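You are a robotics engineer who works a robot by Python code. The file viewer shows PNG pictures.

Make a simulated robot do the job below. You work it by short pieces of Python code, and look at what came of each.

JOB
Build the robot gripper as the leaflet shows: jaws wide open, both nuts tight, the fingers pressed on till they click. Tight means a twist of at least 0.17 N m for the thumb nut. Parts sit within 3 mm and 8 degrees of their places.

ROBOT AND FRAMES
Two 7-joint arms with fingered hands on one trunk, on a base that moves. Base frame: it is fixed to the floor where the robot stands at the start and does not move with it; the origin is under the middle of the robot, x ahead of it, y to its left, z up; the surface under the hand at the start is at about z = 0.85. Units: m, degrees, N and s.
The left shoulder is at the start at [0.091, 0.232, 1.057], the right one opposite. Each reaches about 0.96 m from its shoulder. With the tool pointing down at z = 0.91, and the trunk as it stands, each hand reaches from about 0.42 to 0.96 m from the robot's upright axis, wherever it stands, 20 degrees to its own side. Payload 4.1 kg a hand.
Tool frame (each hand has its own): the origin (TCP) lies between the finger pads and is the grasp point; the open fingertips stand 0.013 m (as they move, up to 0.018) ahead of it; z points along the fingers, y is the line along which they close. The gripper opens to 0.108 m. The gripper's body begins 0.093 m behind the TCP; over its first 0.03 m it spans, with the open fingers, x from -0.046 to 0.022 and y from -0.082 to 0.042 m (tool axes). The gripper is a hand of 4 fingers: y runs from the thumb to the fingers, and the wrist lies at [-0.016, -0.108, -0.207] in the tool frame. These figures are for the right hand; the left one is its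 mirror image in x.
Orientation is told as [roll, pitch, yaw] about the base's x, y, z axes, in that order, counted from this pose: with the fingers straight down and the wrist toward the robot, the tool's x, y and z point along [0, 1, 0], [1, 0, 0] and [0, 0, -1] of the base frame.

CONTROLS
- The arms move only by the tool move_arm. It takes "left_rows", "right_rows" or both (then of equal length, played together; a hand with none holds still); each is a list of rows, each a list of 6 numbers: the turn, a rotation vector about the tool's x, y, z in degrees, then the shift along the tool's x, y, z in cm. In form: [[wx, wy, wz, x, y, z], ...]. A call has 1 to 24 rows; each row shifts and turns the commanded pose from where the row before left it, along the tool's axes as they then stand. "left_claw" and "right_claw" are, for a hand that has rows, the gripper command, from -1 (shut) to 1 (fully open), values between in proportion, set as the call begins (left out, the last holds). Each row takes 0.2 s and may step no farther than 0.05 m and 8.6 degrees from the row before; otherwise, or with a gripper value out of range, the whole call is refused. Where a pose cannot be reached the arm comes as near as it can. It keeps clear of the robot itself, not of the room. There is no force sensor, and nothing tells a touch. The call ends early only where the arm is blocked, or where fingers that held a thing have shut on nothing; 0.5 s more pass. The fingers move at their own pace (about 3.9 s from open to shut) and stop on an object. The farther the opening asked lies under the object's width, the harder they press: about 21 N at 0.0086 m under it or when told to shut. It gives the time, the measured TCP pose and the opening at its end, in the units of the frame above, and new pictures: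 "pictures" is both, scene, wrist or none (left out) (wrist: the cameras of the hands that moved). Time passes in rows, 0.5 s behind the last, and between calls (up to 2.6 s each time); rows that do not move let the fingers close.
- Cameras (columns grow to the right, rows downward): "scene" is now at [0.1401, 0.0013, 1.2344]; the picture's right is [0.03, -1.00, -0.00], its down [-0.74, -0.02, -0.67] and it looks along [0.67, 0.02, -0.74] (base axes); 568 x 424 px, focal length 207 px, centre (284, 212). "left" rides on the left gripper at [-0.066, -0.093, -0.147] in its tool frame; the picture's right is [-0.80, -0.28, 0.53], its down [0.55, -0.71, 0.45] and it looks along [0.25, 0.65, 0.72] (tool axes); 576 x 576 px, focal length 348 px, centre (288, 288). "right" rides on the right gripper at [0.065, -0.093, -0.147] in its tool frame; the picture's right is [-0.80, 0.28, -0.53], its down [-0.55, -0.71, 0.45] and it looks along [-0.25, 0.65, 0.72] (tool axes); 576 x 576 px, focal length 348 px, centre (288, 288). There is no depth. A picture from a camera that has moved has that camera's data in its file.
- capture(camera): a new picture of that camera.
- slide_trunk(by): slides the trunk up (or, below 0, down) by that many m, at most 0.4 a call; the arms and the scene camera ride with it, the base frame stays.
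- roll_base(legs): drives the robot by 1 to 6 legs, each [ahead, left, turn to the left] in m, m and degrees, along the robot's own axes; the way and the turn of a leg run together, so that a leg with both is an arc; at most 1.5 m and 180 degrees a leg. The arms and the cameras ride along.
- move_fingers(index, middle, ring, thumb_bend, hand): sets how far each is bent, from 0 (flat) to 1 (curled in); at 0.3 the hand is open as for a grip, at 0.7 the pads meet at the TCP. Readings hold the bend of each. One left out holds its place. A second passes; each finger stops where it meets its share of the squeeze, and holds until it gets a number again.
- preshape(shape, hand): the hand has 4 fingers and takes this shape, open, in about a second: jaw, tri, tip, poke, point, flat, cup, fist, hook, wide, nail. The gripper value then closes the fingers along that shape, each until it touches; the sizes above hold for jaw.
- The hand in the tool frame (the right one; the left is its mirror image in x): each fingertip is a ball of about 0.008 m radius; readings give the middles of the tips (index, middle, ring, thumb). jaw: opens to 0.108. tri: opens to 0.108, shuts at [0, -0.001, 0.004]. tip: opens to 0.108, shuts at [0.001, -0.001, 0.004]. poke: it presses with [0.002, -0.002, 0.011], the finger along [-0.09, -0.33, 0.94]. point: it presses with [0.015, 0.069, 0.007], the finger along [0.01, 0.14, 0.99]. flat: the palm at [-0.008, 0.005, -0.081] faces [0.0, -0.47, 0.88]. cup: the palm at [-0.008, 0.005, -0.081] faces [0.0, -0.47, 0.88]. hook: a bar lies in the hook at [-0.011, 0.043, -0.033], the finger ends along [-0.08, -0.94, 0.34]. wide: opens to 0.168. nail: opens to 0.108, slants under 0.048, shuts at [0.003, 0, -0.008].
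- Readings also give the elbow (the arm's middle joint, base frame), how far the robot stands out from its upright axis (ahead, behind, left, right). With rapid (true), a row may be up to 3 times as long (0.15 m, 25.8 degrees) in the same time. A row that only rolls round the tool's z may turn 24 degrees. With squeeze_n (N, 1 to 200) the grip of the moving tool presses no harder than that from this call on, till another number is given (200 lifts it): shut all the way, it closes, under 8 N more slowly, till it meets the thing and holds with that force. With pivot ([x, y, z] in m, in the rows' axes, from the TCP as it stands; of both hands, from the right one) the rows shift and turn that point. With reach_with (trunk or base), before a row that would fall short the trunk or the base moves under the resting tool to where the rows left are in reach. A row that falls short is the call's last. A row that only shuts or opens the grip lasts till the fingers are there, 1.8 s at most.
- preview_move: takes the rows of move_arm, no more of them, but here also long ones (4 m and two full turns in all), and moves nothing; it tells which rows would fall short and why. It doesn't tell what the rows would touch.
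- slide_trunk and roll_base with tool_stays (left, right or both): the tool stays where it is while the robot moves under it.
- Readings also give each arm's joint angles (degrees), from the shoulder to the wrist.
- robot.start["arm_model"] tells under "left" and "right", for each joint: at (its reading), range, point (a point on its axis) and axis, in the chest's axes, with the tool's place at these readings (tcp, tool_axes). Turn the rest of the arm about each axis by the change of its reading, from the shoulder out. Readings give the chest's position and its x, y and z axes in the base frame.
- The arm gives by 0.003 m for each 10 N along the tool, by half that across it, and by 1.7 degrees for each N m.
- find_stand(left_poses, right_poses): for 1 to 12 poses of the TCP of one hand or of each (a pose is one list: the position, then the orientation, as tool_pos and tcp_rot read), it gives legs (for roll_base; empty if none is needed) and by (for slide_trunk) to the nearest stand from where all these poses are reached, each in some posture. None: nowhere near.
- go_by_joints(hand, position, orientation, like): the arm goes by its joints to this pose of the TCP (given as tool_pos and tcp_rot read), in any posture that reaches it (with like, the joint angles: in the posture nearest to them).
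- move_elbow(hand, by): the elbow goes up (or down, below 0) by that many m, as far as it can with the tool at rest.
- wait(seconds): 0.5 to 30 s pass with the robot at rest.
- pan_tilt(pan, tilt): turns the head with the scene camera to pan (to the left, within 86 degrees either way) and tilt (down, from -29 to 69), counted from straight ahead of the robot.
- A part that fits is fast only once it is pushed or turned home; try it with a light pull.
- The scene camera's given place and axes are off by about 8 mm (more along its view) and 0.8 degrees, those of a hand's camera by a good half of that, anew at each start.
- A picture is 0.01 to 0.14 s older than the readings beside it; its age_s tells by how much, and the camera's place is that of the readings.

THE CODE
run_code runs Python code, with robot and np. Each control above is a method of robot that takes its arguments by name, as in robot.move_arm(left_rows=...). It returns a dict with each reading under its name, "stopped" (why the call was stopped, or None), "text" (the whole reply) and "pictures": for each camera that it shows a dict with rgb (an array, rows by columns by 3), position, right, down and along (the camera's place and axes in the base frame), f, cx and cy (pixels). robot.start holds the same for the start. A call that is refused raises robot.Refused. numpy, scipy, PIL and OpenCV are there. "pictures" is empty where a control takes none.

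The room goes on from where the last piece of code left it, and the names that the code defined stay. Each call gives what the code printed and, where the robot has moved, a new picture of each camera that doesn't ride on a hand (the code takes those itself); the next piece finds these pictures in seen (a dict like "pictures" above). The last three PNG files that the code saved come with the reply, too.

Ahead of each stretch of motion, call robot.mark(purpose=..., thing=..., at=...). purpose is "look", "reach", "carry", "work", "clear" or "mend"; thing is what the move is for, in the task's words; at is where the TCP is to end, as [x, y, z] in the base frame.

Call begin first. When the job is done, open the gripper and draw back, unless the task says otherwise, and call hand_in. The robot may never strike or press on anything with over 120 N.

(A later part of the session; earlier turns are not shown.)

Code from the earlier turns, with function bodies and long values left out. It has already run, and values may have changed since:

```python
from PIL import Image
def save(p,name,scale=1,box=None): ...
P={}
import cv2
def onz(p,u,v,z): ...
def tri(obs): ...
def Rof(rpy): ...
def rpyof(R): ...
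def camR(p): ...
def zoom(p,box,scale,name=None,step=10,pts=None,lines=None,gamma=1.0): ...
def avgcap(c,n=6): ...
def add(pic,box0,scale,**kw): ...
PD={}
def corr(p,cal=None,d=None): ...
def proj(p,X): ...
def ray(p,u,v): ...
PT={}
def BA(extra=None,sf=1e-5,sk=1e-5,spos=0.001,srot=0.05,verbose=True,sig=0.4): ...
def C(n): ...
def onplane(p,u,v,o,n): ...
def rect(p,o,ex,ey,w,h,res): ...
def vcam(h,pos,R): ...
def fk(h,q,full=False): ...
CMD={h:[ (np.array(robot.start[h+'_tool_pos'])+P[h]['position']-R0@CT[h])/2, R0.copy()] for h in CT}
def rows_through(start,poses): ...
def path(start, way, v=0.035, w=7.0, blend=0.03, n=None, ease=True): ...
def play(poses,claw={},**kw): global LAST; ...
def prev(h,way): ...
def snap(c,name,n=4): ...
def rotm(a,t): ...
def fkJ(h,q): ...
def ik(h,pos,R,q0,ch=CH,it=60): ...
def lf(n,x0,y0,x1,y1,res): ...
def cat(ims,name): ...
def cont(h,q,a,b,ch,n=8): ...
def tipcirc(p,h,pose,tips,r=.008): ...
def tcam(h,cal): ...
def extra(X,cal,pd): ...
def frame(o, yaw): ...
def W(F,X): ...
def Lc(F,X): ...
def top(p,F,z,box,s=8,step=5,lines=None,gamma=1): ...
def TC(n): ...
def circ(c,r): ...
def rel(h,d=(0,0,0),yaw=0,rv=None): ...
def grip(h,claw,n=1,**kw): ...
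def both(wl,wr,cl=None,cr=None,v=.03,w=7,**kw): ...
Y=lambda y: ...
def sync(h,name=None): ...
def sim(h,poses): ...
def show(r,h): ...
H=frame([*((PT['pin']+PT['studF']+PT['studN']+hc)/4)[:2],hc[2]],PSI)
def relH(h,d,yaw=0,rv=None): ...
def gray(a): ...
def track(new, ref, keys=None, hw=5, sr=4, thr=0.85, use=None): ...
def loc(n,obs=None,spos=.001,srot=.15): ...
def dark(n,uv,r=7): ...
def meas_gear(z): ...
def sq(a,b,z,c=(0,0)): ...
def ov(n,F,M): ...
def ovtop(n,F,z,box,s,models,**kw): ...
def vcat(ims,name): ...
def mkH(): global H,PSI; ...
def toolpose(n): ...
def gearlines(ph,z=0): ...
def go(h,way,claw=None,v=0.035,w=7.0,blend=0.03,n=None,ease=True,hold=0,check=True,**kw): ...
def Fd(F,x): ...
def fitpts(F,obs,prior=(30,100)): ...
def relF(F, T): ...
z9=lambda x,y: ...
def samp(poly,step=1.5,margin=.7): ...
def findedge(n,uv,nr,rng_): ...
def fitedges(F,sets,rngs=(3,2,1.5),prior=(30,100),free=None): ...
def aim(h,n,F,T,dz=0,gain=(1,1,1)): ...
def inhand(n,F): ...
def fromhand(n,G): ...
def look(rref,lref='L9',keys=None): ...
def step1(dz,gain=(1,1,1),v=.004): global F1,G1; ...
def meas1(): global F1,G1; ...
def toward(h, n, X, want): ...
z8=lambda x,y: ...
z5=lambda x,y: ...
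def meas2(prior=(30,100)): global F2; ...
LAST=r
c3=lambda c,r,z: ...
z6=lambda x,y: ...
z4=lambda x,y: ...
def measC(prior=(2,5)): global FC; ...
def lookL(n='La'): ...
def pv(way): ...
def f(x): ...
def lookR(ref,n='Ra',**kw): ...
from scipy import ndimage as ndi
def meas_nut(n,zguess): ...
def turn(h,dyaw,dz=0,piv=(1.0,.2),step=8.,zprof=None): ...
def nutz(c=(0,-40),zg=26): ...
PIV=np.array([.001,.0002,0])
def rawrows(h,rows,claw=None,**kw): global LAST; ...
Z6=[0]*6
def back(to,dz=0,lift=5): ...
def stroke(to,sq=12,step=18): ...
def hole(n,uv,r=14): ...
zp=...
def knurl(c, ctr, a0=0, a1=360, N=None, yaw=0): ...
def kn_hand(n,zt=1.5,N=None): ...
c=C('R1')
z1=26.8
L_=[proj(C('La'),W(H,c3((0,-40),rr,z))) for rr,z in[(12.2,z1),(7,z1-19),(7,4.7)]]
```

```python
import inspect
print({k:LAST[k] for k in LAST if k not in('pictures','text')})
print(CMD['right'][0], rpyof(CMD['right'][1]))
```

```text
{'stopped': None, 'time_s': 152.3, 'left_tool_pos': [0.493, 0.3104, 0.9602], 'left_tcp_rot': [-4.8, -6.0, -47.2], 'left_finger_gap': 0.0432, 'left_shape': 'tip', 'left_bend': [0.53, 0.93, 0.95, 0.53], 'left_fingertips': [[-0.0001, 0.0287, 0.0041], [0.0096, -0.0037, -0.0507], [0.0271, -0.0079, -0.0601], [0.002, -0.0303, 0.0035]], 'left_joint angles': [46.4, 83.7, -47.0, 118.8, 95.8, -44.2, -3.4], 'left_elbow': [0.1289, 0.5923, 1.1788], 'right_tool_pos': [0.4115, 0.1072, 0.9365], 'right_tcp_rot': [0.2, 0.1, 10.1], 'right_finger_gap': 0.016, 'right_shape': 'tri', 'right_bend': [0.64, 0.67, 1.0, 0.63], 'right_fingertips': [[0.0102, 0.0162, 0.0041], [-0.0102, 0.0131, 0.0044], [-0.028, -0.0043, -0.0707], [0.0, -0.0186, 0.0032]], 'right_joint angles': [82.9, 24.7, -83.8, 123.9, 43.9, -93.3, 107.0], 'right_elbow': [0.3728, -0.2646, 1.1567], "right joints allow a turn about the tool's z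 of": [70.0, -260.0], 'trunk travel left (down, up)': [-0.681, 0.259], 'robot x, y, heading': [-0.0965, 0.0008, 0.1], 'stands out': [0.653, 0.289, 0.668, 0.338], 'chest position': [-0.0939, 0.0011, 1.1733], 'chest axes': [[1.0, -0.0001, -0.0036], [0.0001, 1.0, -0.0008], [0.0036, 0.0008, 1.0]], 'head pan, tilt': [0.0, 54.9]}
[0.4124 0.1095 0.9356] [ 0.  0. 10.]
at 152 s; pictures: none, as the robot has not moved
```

```python
lookL();snap('right','Ra');nutz();print(kn_hand('Ra',N=24))
u=proj(C('La'),W(H,[0,-40,15])).astype(int)
cat([zoom(P['La'],(u[0]-50,u[1]-50,u[0]+50,u[1]+50),7),zoom(P['Ra'],(184,260,384,460),4)],'a.png')
cat([Image.fromarray(P['La']['rgb']),Image.fromarray(P['Ra']['rgb'])],'b.png')
```

```text
La cam-derived tool err mm [ 1.  -0.1 -0.2] deg [ 0.04 -0.21 -0.27]
La loc [-0.04  0.07  0.03] [-0.4 -0.3  0.6] {'bNL': 0.0, 'bFL': 0.1, 'hbF': 0.0, 'ebN': 0.1, 'ebF': 0.2, 'pN': 0.3, 'pF': 0.1}
Ra cam-derived tool err mm [ 0.1 -2.2  2.6] deg [0.17 0.06 0.09]
nut top from left cam [ -0.   -40.07  26.77] [509.3  122.87]
(24, 13.2, 0.173)
at 152 s; pictures: a.png, b.png
```

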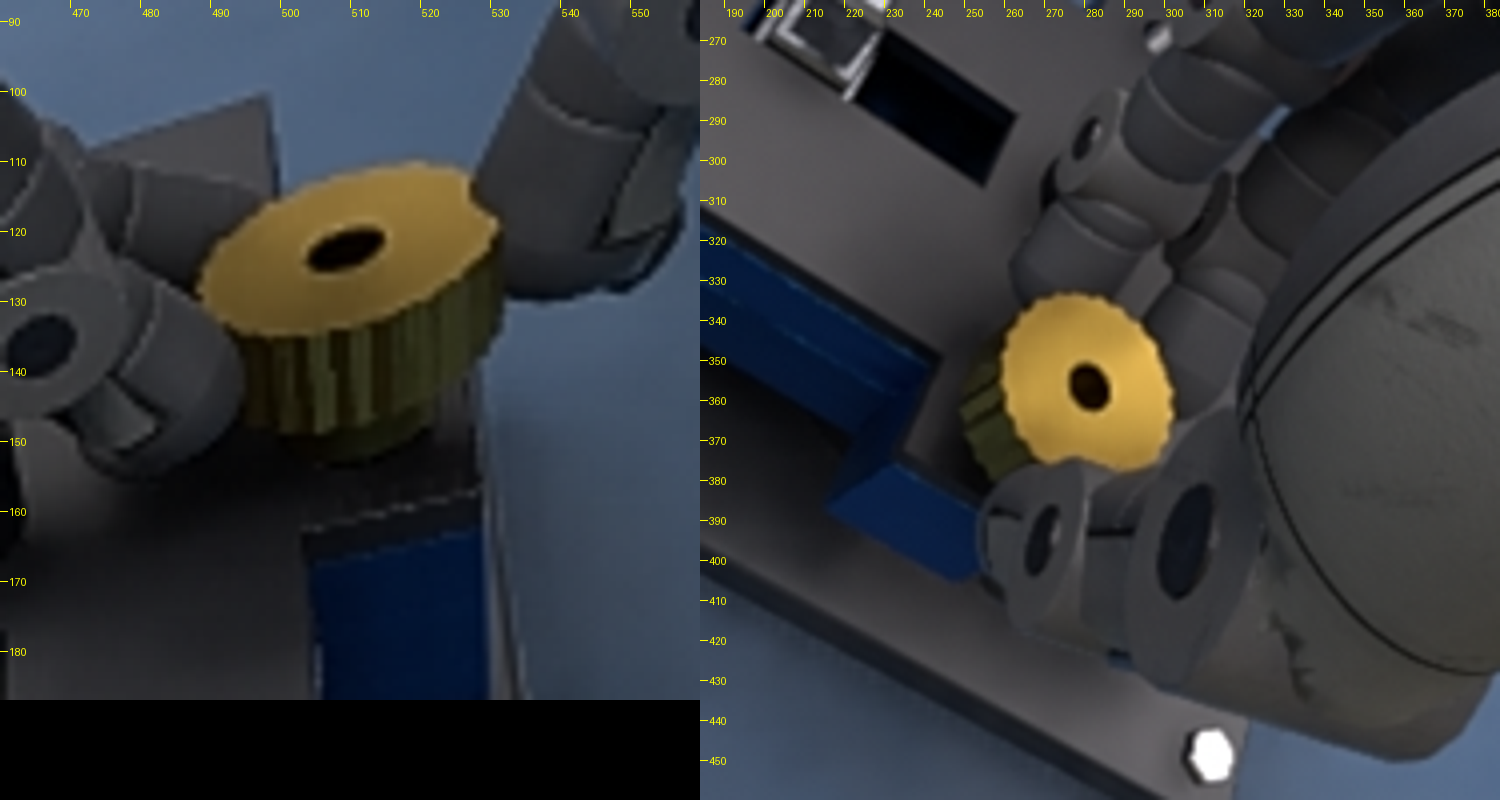

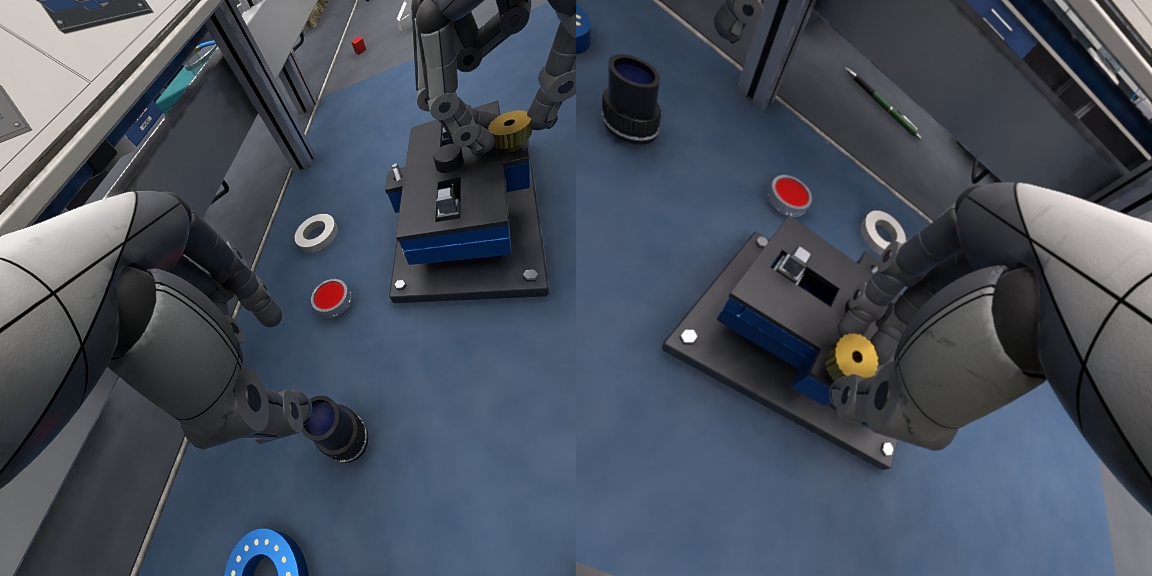

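```python
robot.mark(purpose='work',thing='thumb nut',at=[0.412,0.109,0.935])
rawrows('right',[[0,0,7.5,0,0,0]])
lookL();snap('right','Ra');nutz();print(kn_hand('Ra',N=24))
print(PIV)
```

```text
right t 153.0 pos [0.411, 0.1074, 0.9366] rot [-0.1, -0.2, 2.4] err mm [-1.2 -2.1  1. ] cmd rot [0.  0.  2.5] gap 0.0166 q [ 83.  22. -83. 123.  46. -99. 114.] elb [ 0.37 -0.25  1.15] stopped None
La cam-derived tool err mm [ 0.9 -0.  -0.2] deg [ 0.04 -0.21 -0.26]
La loc [-0.04  0.08  0.02] [-0.3 -0.1  0.7] {'bNL': 0.1, 'bFL': 0.1, 'hbF': 0.5, 'ebN': 0.1, 'ebF': 0.2, 'pN': 0.2, 'pF': 0.0}
Ra cam-derived tool err mm [-0.6 -3.4  2. ] deg [-0.03 -0.05 -0.06]
nut top from left cam [  0.   -40.04  26.92] [509.4  122.79]
(24, 13.0, 0.169)
[0.001  0.0002 0.    ]
at 153 s; pictures: scene
```

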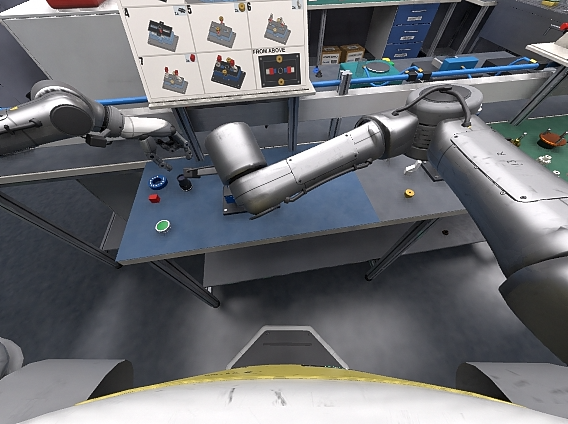

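```python
for i in range(2):
    back(168);stroke(5)
    lookL();snap('right','Ra');nutz();print(kn_hand('Ra',N=24),LAST['right_fingertips'])
u=proj(C('La'),W(H,[0,-40,15])).astype(int)
cat([zoom(P['La'],(u[0]-50,u[1]-50,u[0]+50,u[1]+50),7,gamma=.6),zoom(P['Ra'],(184,260,384,460),4)],'a.png')
```

```text
right t 156.6 pos [0.4133, 0.1116, 0.9366] rot [-0.6, -0.1, 168.0] err mm [0.5 0.1 1. ] cmd rot [  0.   0. 168.] gap 0.0319 q [ 86.  17. -69.  81. 122. -91. -88.] elb [ 0.38 -0.21  1.17] stopped None
right t 160.4 pos [0.4123, 0.1072, 0.9357] rot [0.2, -0.3, 5.1] err mm [ 0.  -2.3  0.5] cmd rot [0. 0. 5.] gap 0.0167 q [ 83.  23. -84. 123.  45. -97. 112.] elb [ 0.37 -0.26  1.15] stopped None
La cam-derived tool err mm [ 0.8  0.  -0.5] deg [ 0.03 -0.2  -0.28]
La loc [-0.04  0.07  0.01] [-0.2 -0.4  0.5] {'bNL': 0.1, 'bFL': 0.1, 'hbF': 0.0, 'ebN': 0.1, 'ebF': 0.3, 'pN': 0.2, 'pF': 0.2}
Ra cam-derived tool err mm [ 0.6 -2.   2.5] deg [ 0.09 -0.44  0.09]
nut top from left cam [ -0.   -40.11  26.33] [509.25 123.11]
(24, 4.4, 0.148) [[0.0109, 0.0163, 0.0042], [-0.0088, 0.0132, 0.0029], [-0.027, -0.0053, -0.0708], [-0.0011, -0.0176, 0.0032]]
right t 164.0 pos [0.4134, 0.1125, 0.9356] rot [-0.4, 0.0, 167.7] err mm [0.6 1.  0.4] cmd rot [  0.   0. 168.] gap 0.0313 q [ 86.  17. -70.  81. 123. -90. -87.] elb [ 0.37 -0.21  1.17] stopped None
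right t 167.9 pos [0.4129, 0.1072, 0.9358] rot [0.1, -0.3, 5.1] err mm [ 0.6 -2.3  1. ] cmd rot [0. 0. 5.] gap 0.0189 q [ 83.  23. -83. 123.  45. -97. 111.] elb [ 0.37 -0.26  1.15] stopped None
La cam-derived tool err mm [ 0.8 -0.2  0.3] deg [ 0.04 -0.24 -0.27]
La loc [-0.03  0.09 -0.  ] [-0.2 -0.3  0.5] {'bNL': 0.0, 'bFL': 0.1, 'hbF': 0.1, 'ebN': 0.2, 'ebF': 0.5, 'pN': 0.2, 'pF': 0.2}
Ra cam-derived tool err mm [ 1.1 -2.1  1.5] deg [ 0.08 -0.16  0.16]
nut top from left cam [ -0.   -40.08  25.83] [509.31 124.81]
(24, 5.9, 0.134) [[0.0092, 0.0173, 0.005], [-0.0107, 0.0134, 0.0045], [-0.0269, -0.0033, -0.0707], [0.0002, -0.0184, 0.0026]]
at 168 s; pictures: scene, a.png
```

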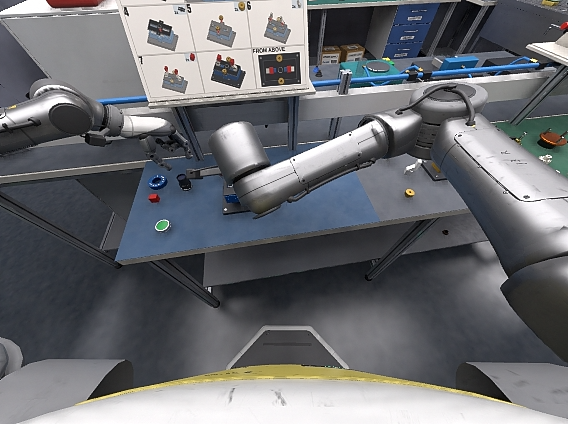

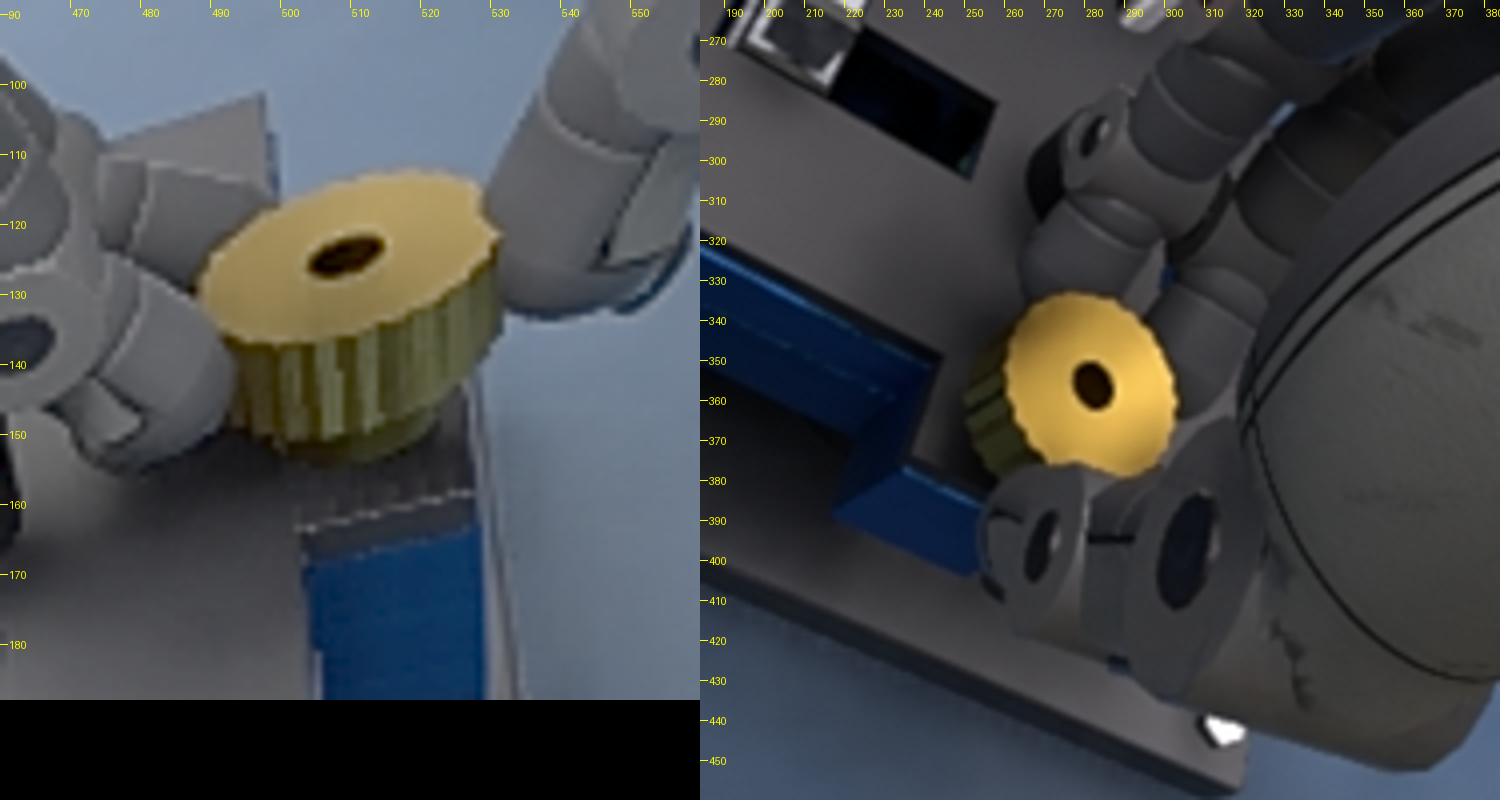

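```python
zs=[25.83]
for i in range(3):
    back(168);stroke(5)
    lookL();snap('right','Ra');zs.append(nutz());print(kn_hand('Ra',N=24),LAST['right_fingertips'])
    ft=np.array(LAST['right_fingertips'])*1000
    if abs(ft[3,0])>3 or abs(ft[0,0]+ft[1,0])>5: break
u=proj(C('La'),W(H,[0,-40,15])).astype(int)
cat([zoom(P['La'],(u[0]-50,u[1]-50,u[0]+50,u[1]+50),7,gamma=.6),zoom(P['Ra'],(184,260,384,460),4)],'a.png')
```

```text
right t 171.6 pos [0.4133, 0.1119, 0.9343] rot [0.0, 0.1, 168.0] err mm [ 0.5  0.4 -0.5] cmd rot [  0.   0. 168.] gap 0.0294 q [ 86.  17. -70.  81. 123. -91. -87.] elb [ 0.38 -0.21  1.17] stopped None
right t 175.3 pos [0.412, 0.107, 0.9332] rot [0.1, -0.2, 5.3] err mm [-0.3 -2.5 -1.2] cmd rot [0. 0. 5.] gap 0.0153 q [ 82.  23. -83. 123.  44. -98. 110.] elb [ 0.37 -0.25  1.15] stopped None
La cam-derived tool err mm [ 0.7 -0.2  0.1] deg [ 0.05 -0.23 -0.27]
La loc [-0.02  0.08  0.02] [-0.2 -0.4  0.5] {'bNL': 0.1, 'bFL': 0.1, 'hbF': 0.1, 'ebN': 0.0, 'ebF': 0.4, 'pN': 0.2, 'pF': 0.2}
Ra cam-derived tool err mm [ 1.4 -1.8  1.6] deg [ 0.01 -0.21  0.15]
nut top from left cam [ -0.   -40.06  25.45] [509.29 124.85]
(24, 13.1, 0.167) [[0.0102, 0.0158, 0.0053], [-0.0096, 0.0117, 0.002], [-0.0268, -0.004, -0.0708], [-0.0005, -0.0181, 0.0031]]
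right t 178.9 pos [0.414, 0.1117, 0.9351] rot [-0.3, 0.1, 168.1] err mm [1.2 0.2 0.7] cmd rot [  0.   0. 168.] gap 0.0308 q [ 86.  17. -70.  81. 123. -91. -88.] elb [ 0.38 -0.21  1.17] stopped None
right t 182.6 pos [0.4134, 0.1078, 0.935] rot [0.1, -0.3, 5.1] err mm [ 1.1 -1.7  1. ] cmd rot [0. 0. 5.] gap 0.0149 q [ 82.  23. -83. 123.  44. -98. 111.] elb [ 0.37 -0.25  1.14] stopped None
La cam-derived tool err mm [ 1.  -0.4  0.2] deg [ 0.03 -0.23 -0.28]
La loc [-0.03  0.09 -0.01] [-0.1 -0.4  0.4] {'bNL': 0.1, 'bFL': 0.1, 'hbF': 0.1, 'ebN': 0.2, 'ebF': 0.5, 'pN': 0.3, 'pF': 0.2}
Ra cam-derived tool err mm [ 0.2 -2.4  2. ] deg [ 0.07 -0.41  0.14]
nut top from left cam [ -0.   -40.1   24.96] [509.73 125.81]
(24, 4.9, 0.161) [[0.0097, 0.0158, 0.0054], [-0.0104, 0.0126, 0.004], [-0.0271, -0.0054, -0.0707], [0.0001, -0.0176, 0.0032]]
right t 186.1 pos [0.4132, 0.1126, 0.9349] rot [0.0, 0.1, 168.3] err mm [0.4 1.1 0.9] cmd rot [  0.   0. 168.] gap 0.0312 q [ 87.  17. -70.  81. 123. -91. -88.] elb [ 0.38 -0.21  1.17] stopped None
right t 189.8 pos [0.4128, 0.1055, 0.9341] rot [-0.2, -0.2, 5.4] err mm [ 0.5 -4.   0.5] cmd rot [0. 0. 5.] gap 0.0182 q [ 81.  22. -82. 123.  44. -99. 110.] elb [ 0.37 -0.25  1.14] stopped None
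La cam-derived tool err mm [ 0.7 -0.3 -0. ] deg [ 0.05 -0.22 -0.27]
La loc [-0.02  0.07  0.01] [-0.2 -0.6  0.4] {'bNL': 0.0, 'bFL': 0.2, 'hbF': 0.0, 'ebN': 0.0, 'ebF': 0.4, 'pN': 0.3, 'pF': 0.2}
Ra cam-derived tool err mm [ 0.8 -1.8  1.1] deg [-0.2  -0.27  0.4 ]
nut top from left cam [  0.   -40.04  24.45] [509.21 126.21]
(24, 6.6, 0.168) [[0.0091, 0.0159, 0.003], [-0.0092, 0.0126, 0.0039], [-0.0269, -0.004, -0.0712], [-0.0012, -0.0183, 0.0032]]
at 190 s; pictures: scene, a.png
```

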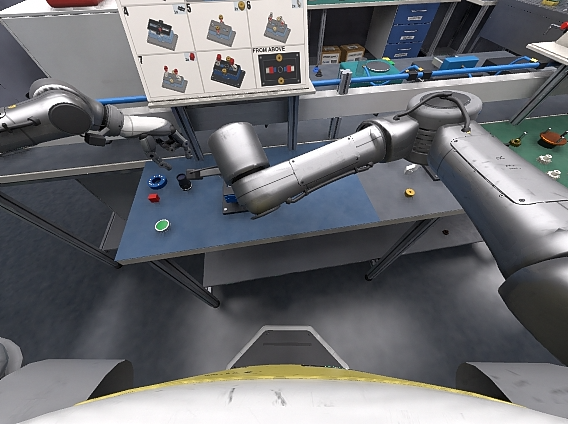

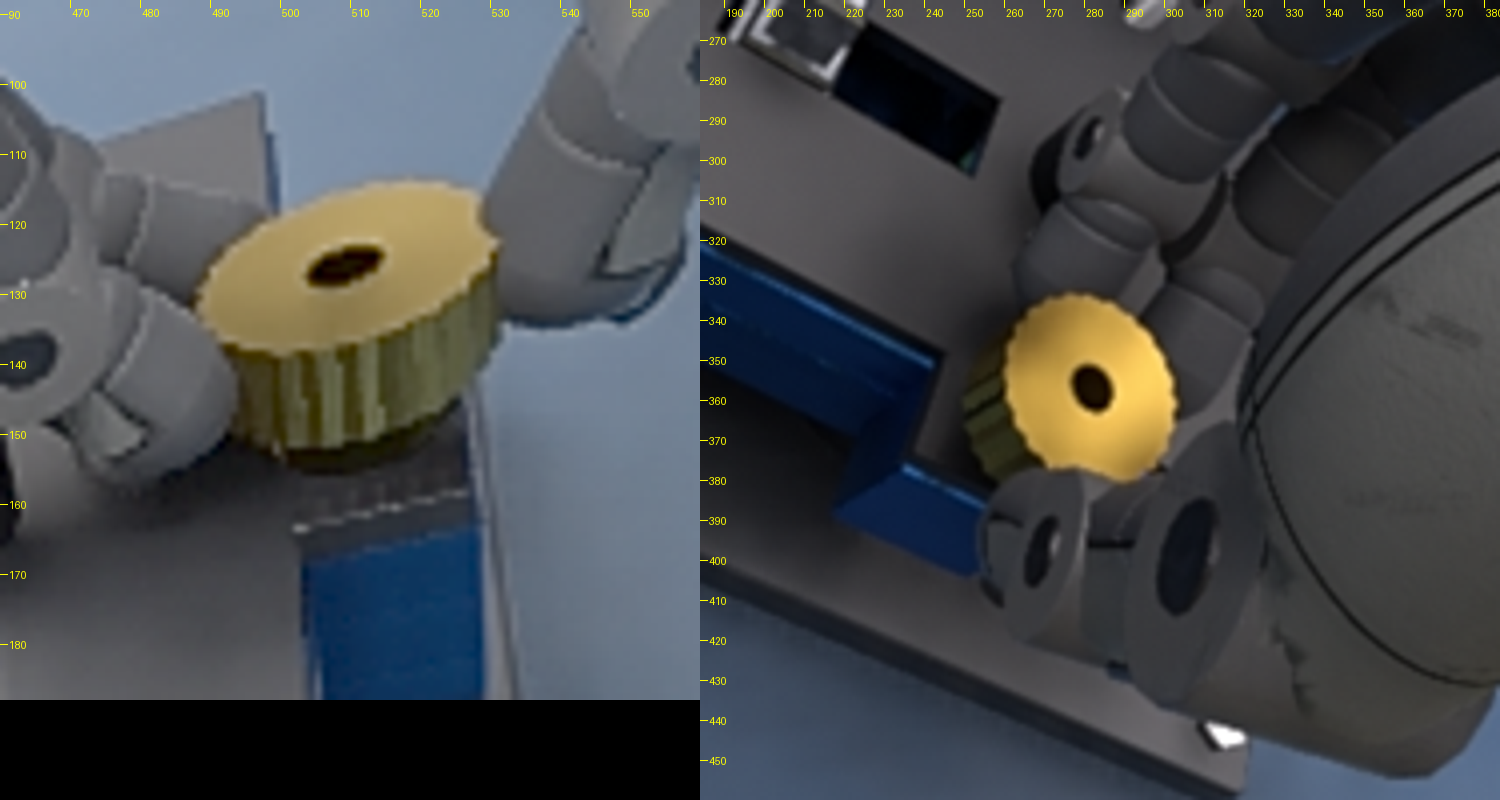

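```python
def seg(d,first=False,sq=None,dz=0.0):
    n=max(int(np.ceil(d/14)),1)
    kw={} if sq is None else dict(squeeze_n=sq)
    return rawrows('right',([Z6] if first else [])+[[0,0,d/n,0,0,dz/10/n]]*n,claw=-1 if first else None,**kw)
ims=[]
def chk():
    snap('right','Ra');k=kn_hand('Ra',N=24);print('  knurl',k,(np.array(LAST['right_fingertips'])*1000).round(1)[[0,1,3]].tolist());ims.append(zoom(P['Ra'],(234,300,334,420),4));return k[1]
back(168)
seg(8,True,200);chk()
for i in range(3):
    seg(52.5,dz=.15);chk()
lookL();nutz();cat(ims,'a.png')
```

```text
right t 193.2 pos [0.4131, 0.1109, 0.9346] rot [-0.4, -0.2, 168.1] err mm [ 0.3 -0.6  1. ] cmd rot [  0.   0. 168.] gap 0.0341 q [ 85.  17. -69.  81. 122. -91. -87.] elb [ 0.38 -0.21  1.17] stopped None
right t 195.1 pos [0.4138, 0.1114, 0.9338] rot [0.2, 0.3, 160.4] err mm [ 0.9 -0.   0.2] cmd rot [  0.   0. 160.] gap 0.0176 q [ 85.  19. -70.  84. 122. -86. -81.] elb [ 0.38 -0.22  1.17] stopped None
Ra cam-derived tool err mm [-1.2 -0.2  2.4] deg [-0.23 -0.09  0.43]
  knurl (24, 10.4, 0.111) [[9.2, 16.7, 4.1], [-10.0, 11.8, 2.6], [-0.6, -16.5, 2.9]]
right t 196.4 pos [0.4156, 0.1084, 0.9341] rot [0.2, 0.2, 107.7] err mm [ 2.2 -2.3  0.6] cmd rot [  0.    0.  107.5] gap 0.0173 q [ 86.  34. -79. 108. 102. -48. -23.] elb [ 0.37 -0.32  1.2 ] stopped None
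Ra cam-derived tool err mm [ 0.9 -1.5  1.5] deg [-0.23 -0.01  0.18]
  knurl (24, 11.3, 0.112) [[9.2, 16.7, 4.1], [-10.0, 11.8, 2.6], [-0.6, -16.5, 2.9]]
right t 197.7 pos [0.4145, 0.1065, 0.934] rot [-0.1, 0.1, 55.2] err mm [ 1.4 -3.3  0.7] cmd rot [ 0.  0. 55.] gap 0.0169 q [ 82.  35. -84. 123.  48. -59.  62.] elb [ 0.36 -0.33  1.17] stopped None
Ra cam-derived tool err mm [ 2.1 -2.8  0.8] deg [-0.15 -0.13  0.11]
  knurl (24, 11.0, 0.142) [[9.3, 17.7, 3.2], [-10.0, 11.8, 2.6], [-0.1, -17.4, 2.9]]
right t 199.0 pos [0.4113, 0.1066, 0.9334] rot [0.2, -0.2, 2.8] err mm [-0.9 -2.9  0.2] cmd rot [0.  0.  2.5] gap 0.0172 q [  81.   22.  -82.  123.   44. -100.  112.] elb [ 0.37 -0.25  1.14] stopped None
Ra cam-derived tool err mm [-0.4 -2.7  1. ] deg [ 0.15 -0.2   0.27]
  knurl (24, 11.6, 0.125) [[9.3, 17.7, 3.2], [-10.0, 11.8, 2.6], [-0.3, -16.0, 3.3]]
La cam-derived tool err mm [ 0.9 -0.  -0. ] deg [ 0.03 -0.21 -0.25]
La loc [-0.02  0.09 -0.  ] [-0.2 -0.2  0.7] {'bNL': 0.1, 'bFL': 0.1, 'hbF': 0.6, 'ebN': 0.1, 'ebF': 0.4, 'pN': 0.2, 'pF': 0.1}
nut top from left cam [  0.   -40.06  24.22] [509.7  126.35]
at 199 s; pictures: scene, a.png
```

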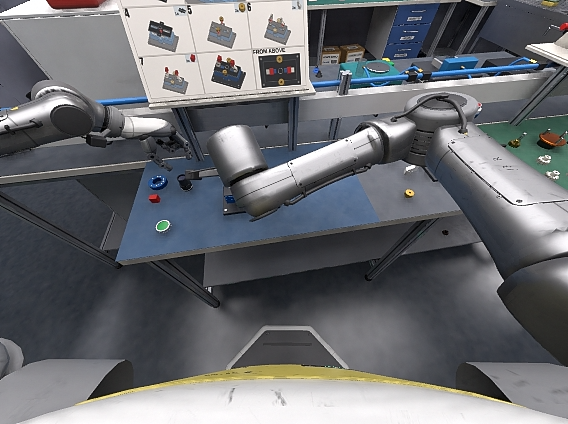

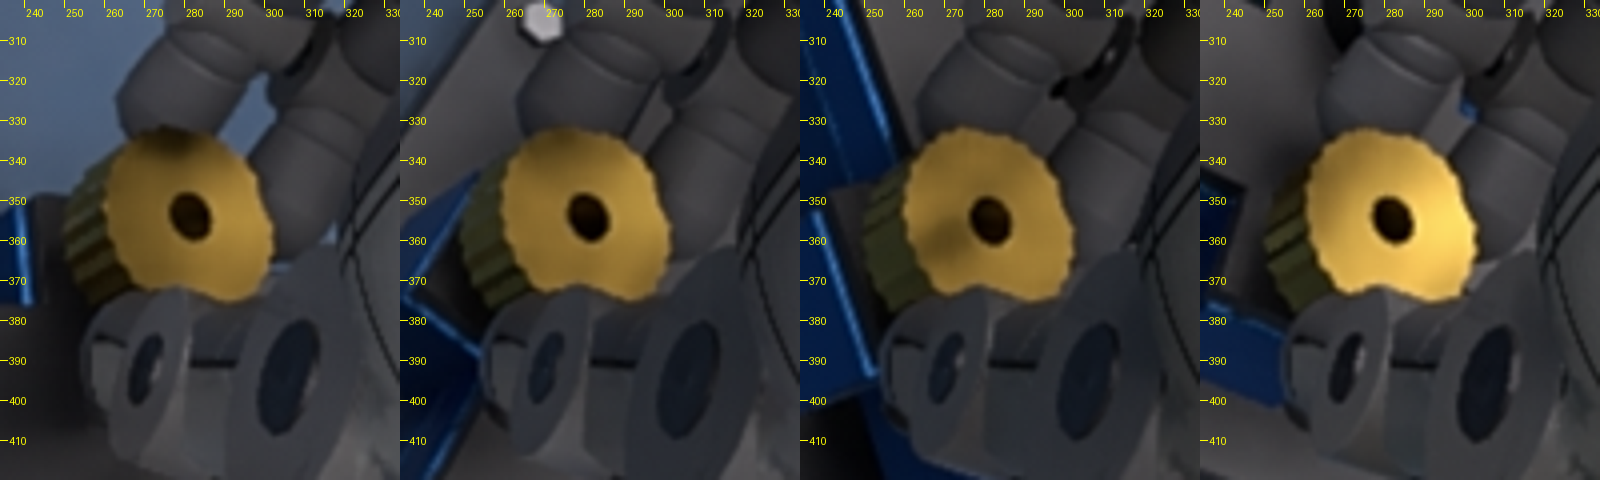

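```python
def wrap15(d): return (d+7.5)%15-7.5
def tstroke(hi,nseg=3,d=52.5):
    global ims
    ims=[]
    back(hi)
    seg(8,True,200);p0=chk()
    for i in range(nseg):
        seg(d,dz=.15);p=chk()
        if abs(wrap15(p-p0))>3: print('  phase changed',wrap15(p-p0));cat(ims,'a.png');return True
    cat(ims,'a.png');return False
s=tstroke(168);lookL();nutz();print(s)
```

```text
right t 202.3 pos [0.4133, 0.1119, 0.9352] rot [-0.2, 0.2, 168.2] err mm [0.5 0.4 2. ] cmd rot [  0.   0. 168.] gap 0.0296 q [ 87.  17. -70.  81. 123. -90. -88.] elb [ 0.38 -0.21  1.17] stopped None
right t 204.0 pos [0.4143, 0.1138, 0.9334] rot [0.2, 0.0, 160.6] err mm [1.4 2.4 0.2] cmd rot [  0.   0. 160.] gap 0.0164 q [ 87.  19. -71.  83. 124. -85. -82.] elb [ 0.38 -0.22  1.18] stopped None
Ra cam-derived tool err mm [0.9 1.4 2.1] deg [-0.02 -0.01  0.59]
  knurl (24, 11.0, 0.064) [[10.0, 16.1, 3.5], [-9.2, 11.7, 3.7], [-0.6, -17.7, 2.4]]
right t 205.3 pos [0.4145, 0.1092, 0.934] rot [-0.2, 0.1, 107.9] err mm [ 1.1 -1.5  1. ] cmd rot [  0.    0.  107.5] gap 0.0151 q [ 88.  34. -82. 108. 104. -46. -24.] elb [ 0.37 -0.32  1.21] stopped None
Ra cam-derived tool err mm [ 2.1 -0.1  2.3] deg [-0.04 -0.17  0.3 ]
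  knurl (24, 1.7, 0.091) [[10.0, 16.1, 3.5], [-10.2, 11.0, 2.7], [-0.5, -17.6, 1.5]]
  phase changed 5.699999999999999
La cam-derived tool err mm [ 1.1  0.2 -0.5] deg [ 0.   -0.2  -0.27]
La loc [-0.03  0.07 -0.02] [-0.2 -0.4  0.5] {'bNL': 0.2, 'bFL': 0.1, 'hbF': 0.1, 'ebN': 0.1, 'ebF': 0.4, 'pN': 0.2, 'pF': 0.2}
hidden
True
at 205 s; pictures: scene, a.png
```

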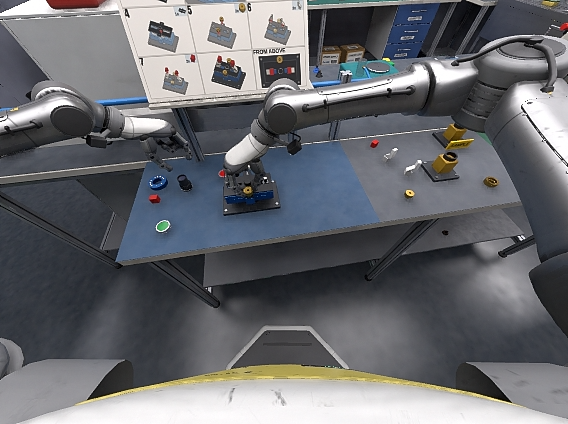

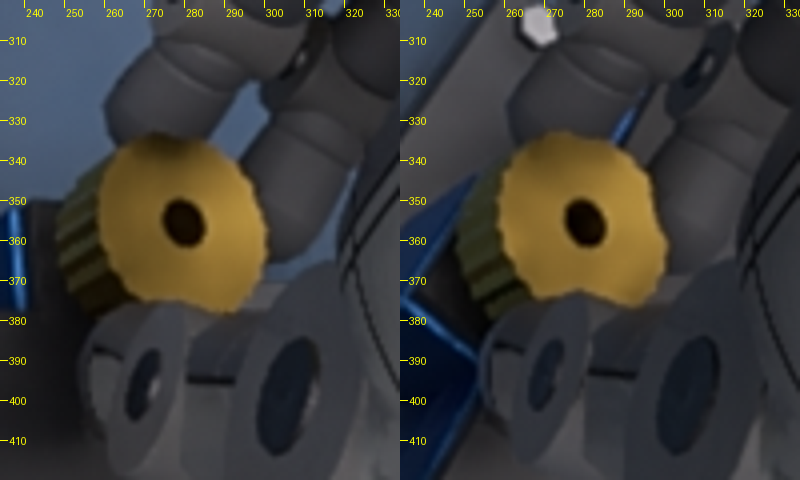

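```python
ims=ims[-1:]
for d in (20,20):
    seg(d);chk()
cat(ims,'a.png')
```

```text
right t 206.2 pos [0.4151, 0.1096, 0.9345] rot [-0.4, 0.0, 88.1] err mm [ 1.7 -0.7  1.5] cmd rot [ 0.   0.  87.5] gap 0.0154 q [ 91.  37. -90. 116.  79. -36.  14.] elb [ 0.37 -0.33  1.23] stopped None
Ra cam-derived tool err mm [ 1.3 -0.3  2.9] deg [-0.01 -0.52  0.58]
  knurl (24, 6.5, 0.125) [[10.0, 16.1, 3.5], [-10.2, 11.0, 2.7], [-0.5, -17.6, 1.5]]
right t 207.1 pos [0.4168, 0.1089, 0.9344] rot [-0.1, -0.3, 68.1] err mm [ 3.6 -1.1  1.4] cmd rot [ 0.   0.  67.5] gap 0.0151 q [ 86.  37. -88. 121.  56. -47.  47.] elb [ 0.36 -0.33  1.2 ] stopped None
Ra cam-derived tool err mm [3.5 0.3 3. ] deg [ 0.27 -0.28  0.59]
  knurl (24, 4.7, 0.092) [[10.0, 15.2, 3.9], [-9.4, 11.2, 4.5], [-0.5, -17.6, 1.5]]
at 207 s; pictures: scene, a.png
```

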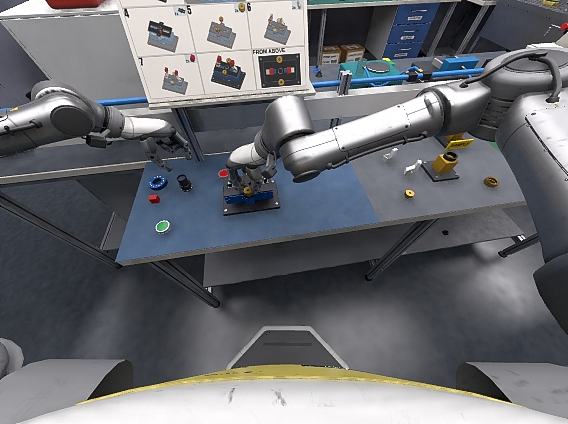

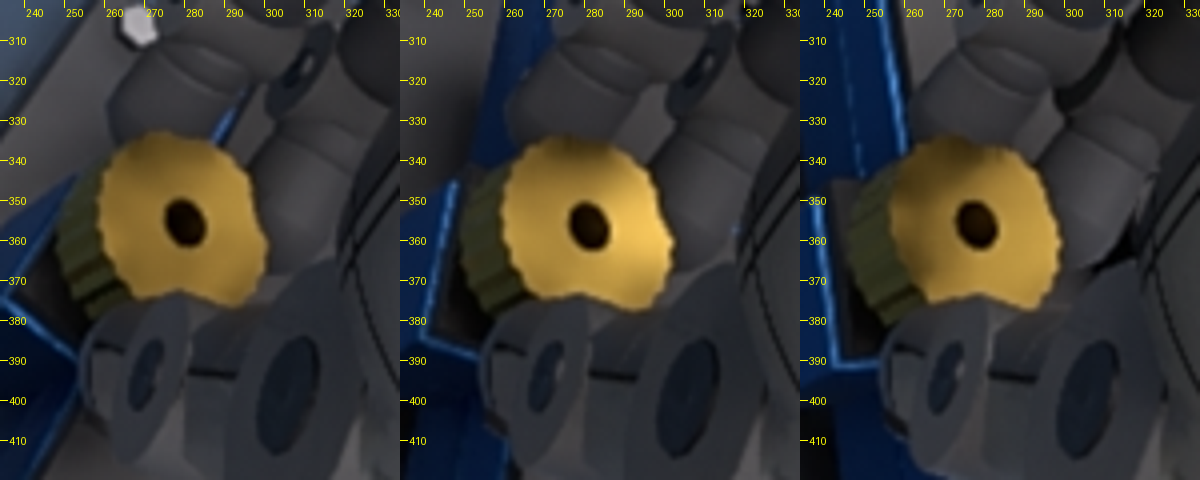

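```python
ims=ims[-1:]
seg(6);chk()
cat(ims,'a.png')
lookL();nutz()
u=proj(C('La'),W(H,[0,-40,15])).astype(int)
cat([zoom(P['La'],(u[0]-70,u[1]-60,u[0]+60,u[1]+50),6,gamma=.6),zoom(P['Ra'],(184,260,384,460),4,gamma=.6)],'b.png')
```

```text
right t 207.8 pos [0.4165, 0.1085, 0.9343] rot [-0.2, 0.0, 61.9] err mm [ 3.3 -1.4  1.3] cmd rot [ 0.   0.  61.5] gap 0.0151 q [ 85.  36. -87. 122.  51. -52.  55.] elb [ 0.36 -0.33  1.19] stopped None
Ra cam-derived tool err mm [ 3.3 -1.1  2.3] deg [ 0.07 -0.36  0.51]
  knurl (24, 6.1, 0.107) [[10.0, 15.2, 3.9], [-10.3, 10.9, 4.2], [-0.6, -18.0, 2.5]]
La cam-derived tool err mm [ 1.1 -0.1 -0.3] deg [ 0.03 -0.2  -0.27]
La loc [-0.02  0.09 -0.  ] [-0.1 -0.4  0.5] {'bNL': 0.2, 'bFL': 0.1, 'hbF': 0.1, 'ebN': 0.2, 'ebF': 0.5, 'pN': 0.3, 'pF': 0.2}
nut top from left cam [  0.   -35.03  26.38] [501.17 125.62]
at 208 s; pictures: scene, a.png, b.png
```

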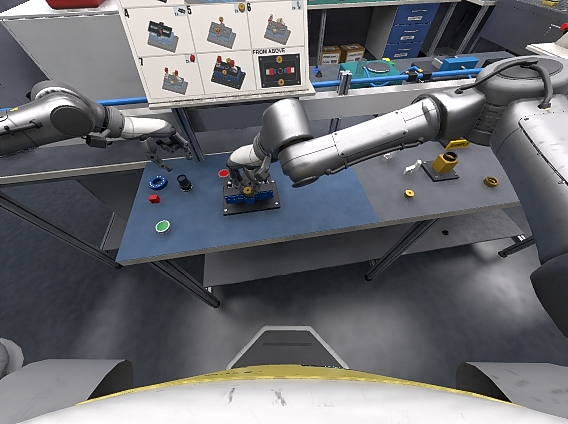

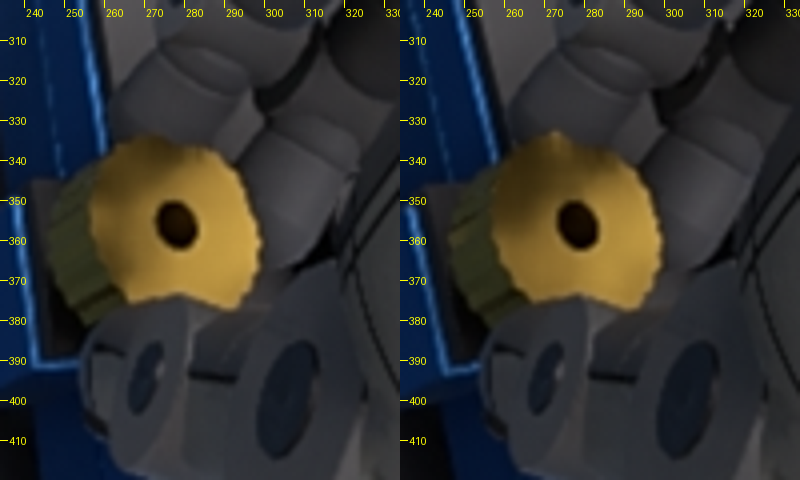

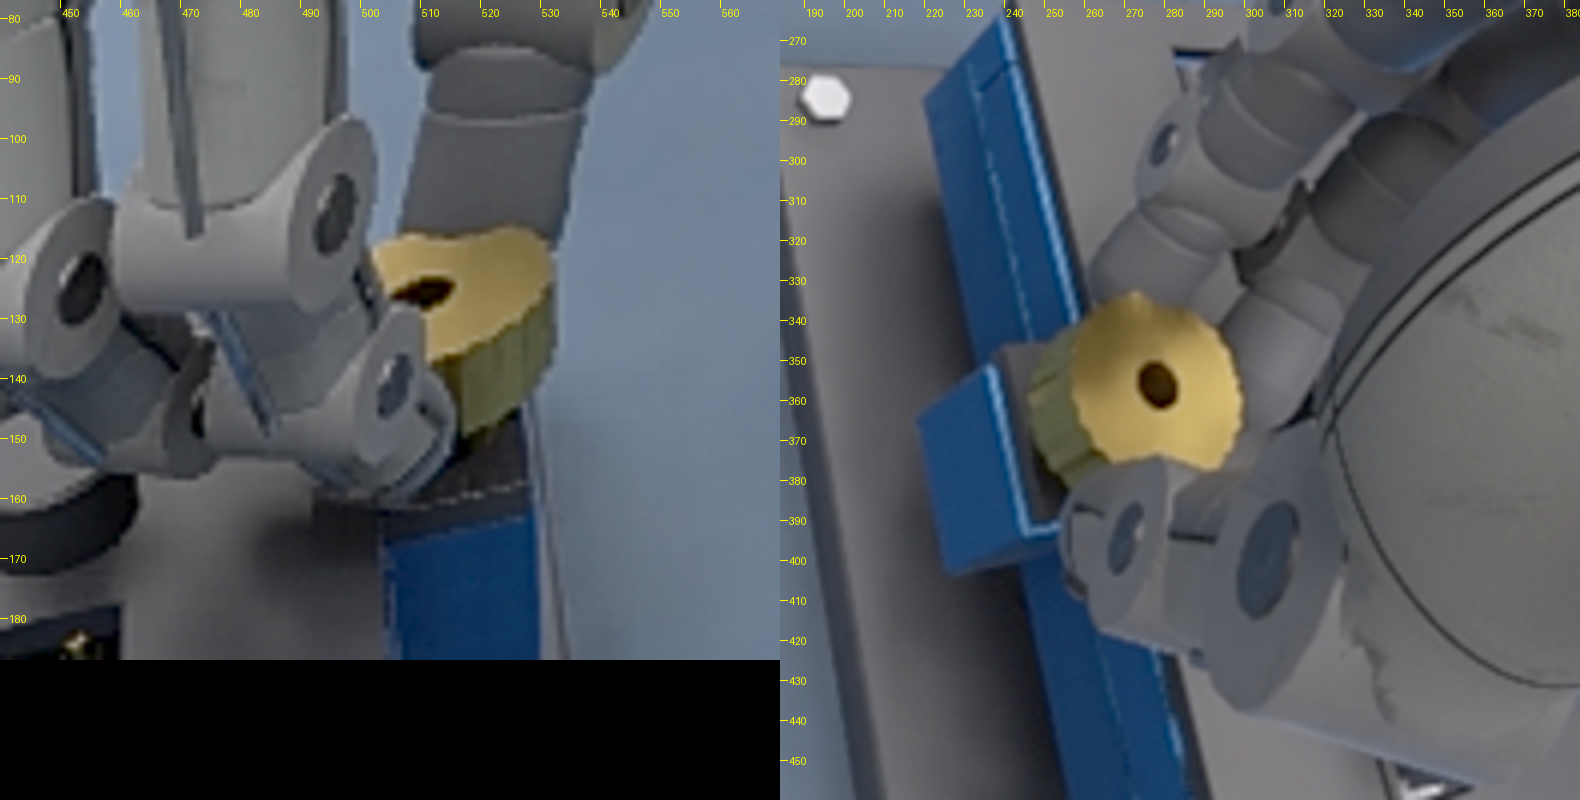

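```python
ims=ims[-1:];p0=6.1
for i in range(3):
    seg(10);p=chk();lag=(p-p0+2.5)%15-2.5;p0=p;print('   lag',round(lag,1))
    if lag>8.5: break
cat(ims,'a.png')
```

```text
right t 208.5 pos [0.4155, 0.1068, 0.9335] rot [0.1, -0.4, 52.0] err mm [ 2.5 -3.   0.5] cmd rot [ 0.   0.  51.5] gap 0.0147 q [ 83.  35. -86. 124.  46. -59.  67.] elb [ 0.36 -0.33  1.18] stopped None
Ra cam-derived tool err mm [ 2.  -2.   2.2] deg [ 0.33 -0.37  0.57]
  knurl (24, 11.1, 0.145) [[10.0, 15.2, 3.9], [-9.3, 11.0, 3.8], [-0.6, -18.0, 2.5]]
   lag 5.0
right t 209.2 pos [0.4136, 0.1079, 0.9342] rot [0.0, -0.2, 41.9] err mm [ 0.7 -1.8  1.2] cmd rot [ 0.   0.  41.5] gap 0.0149 q [ 82.  33. -86. 125.  42. -68.  78.] elb [ 0.36 -0.32  1.17] stopped None
Ra cam-derived tool err mm [ 1.5 -2.3  3.2] deg [ 0.21 -0.34  0.32]
  knurl (24, 4.4, 0.062) [[10.0, 15.2, 3.9], [-9.5, 12.1, 3.8], [-0.6, -18.0, 2.5]]
   lag 8.3
right t 209.9 pos [0.4133, 0.1077, 0.9342] rot [0.0, -0.2, 31.9] err mm [ 0.6 -1.9  1.2] cmd rot [ 0.   0.  31.5] gap 0.015 q [ 82.  30. -86. 125.  41. -76.  88.] elb [ 0.37 -0.3   1.17] stopped None
Ra cam-derived tool err mm [ 0.6 -2.1  3.8] deg [ 0.06 -0.28  0.39]
  knurl (24, 14.9, 0.128) [[10.0, 15.2, 3.9], [-8.9, 12.6, 4.8], [-0.6, -18.0, 2.5]]
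   lag 10.5
at 210 s; pictures: scene, a.png
```

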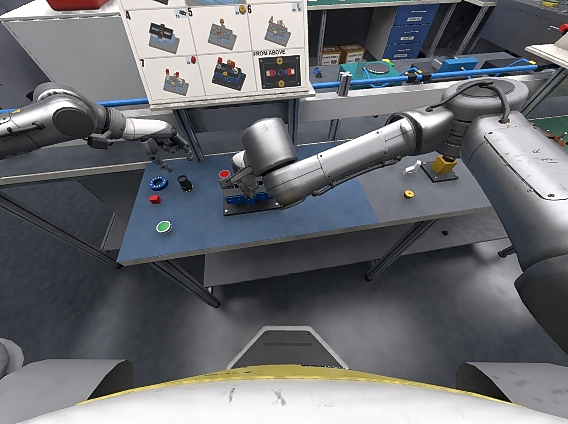

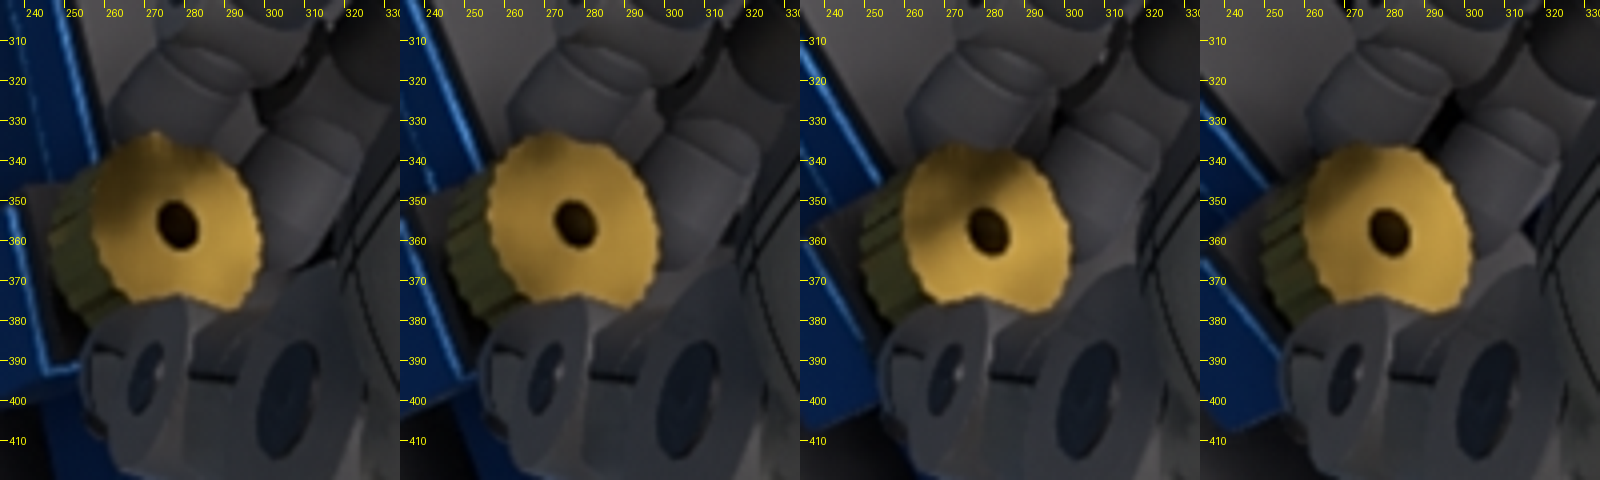

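```python
snap('right','N1',6)
robot.mark(purpose='clear',thing='thumb nut',at=[0.413,0.109,0.975])
rawrows('right',[Z6],claw=-.36)
snap('right','N2',6)
lookL();nutz(zg=23.7)
cat([Image.fromarray(P['N1']['rgb']),Image.fromarray(P['N2']['rgb'])],'b.png')
print(kn_hand('N1',N=24),kn_hand('N2',N=24))
for n in('N1','N2'):
    PD.pop(n,None);loc(n,track(n,'R12',None,sr=5),spos=.003,srot=.5);tp,tR=toolpose(n);print(Lc(H,tp),rpyof(tR))
```

```text
N1 cam-derived tool err mm [ 0.6 -2.1  3.8] deg [ 0.06 -0.28  0.39]
right t 211.6 pos [0.4116, 0.1103, 0.9351] rot [0.1, -0.2, 31.8] err mm [-1.1  0.7  2.1] cmd rot [ 0.   0.  31.5] gap 0.0354 q [ 82.  30. -86. 125.  41. -76.  88.] elb [ 0.37 -0.3   1.16] stopped None
N2 cam-derived tool err mm [-1.   1.2  3.5] deg [ 0.19 -0.15  0.35]
La cam-derived tool err mm [-0.4 -0.6  0.2] deg [ 0.08 -0.18 -0.21]
La loc [ 0.04 -0.   -0.  ] [0.2 0.4 0.4] {'bNL': 0.1, 'bFL': 0.1, 'hbF': 0.1, 'ebN': 0.1, 'ebF': 0.4, 'pN': 0.1, 'pF': 0.2}
nut top from left cam [ -0.   -40.08  23.83] [509.03 126.48]
(24, 15.0, 0.129) (24, 0.2, 0.197)
N1 loc [ 0.02 -0.    0.15] [ 0.5  0.5 -1.2] {'bNL': 0.0, 'bNR': 0.0}
[  1.2487 -39.3199  24.6089] [-0.0797 -0.2787 32.0373]
N2 loc [-0.09  0.06  0.15] [-0.5 -0.2 -0.4] {'bNL': 0.0, 'bNR': 0.0}
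[ -1.5419 -41.5835  25.0613] [ 0.0364 -0.1275 32.0023]
at 212 s; pictures: scene, b.png
```

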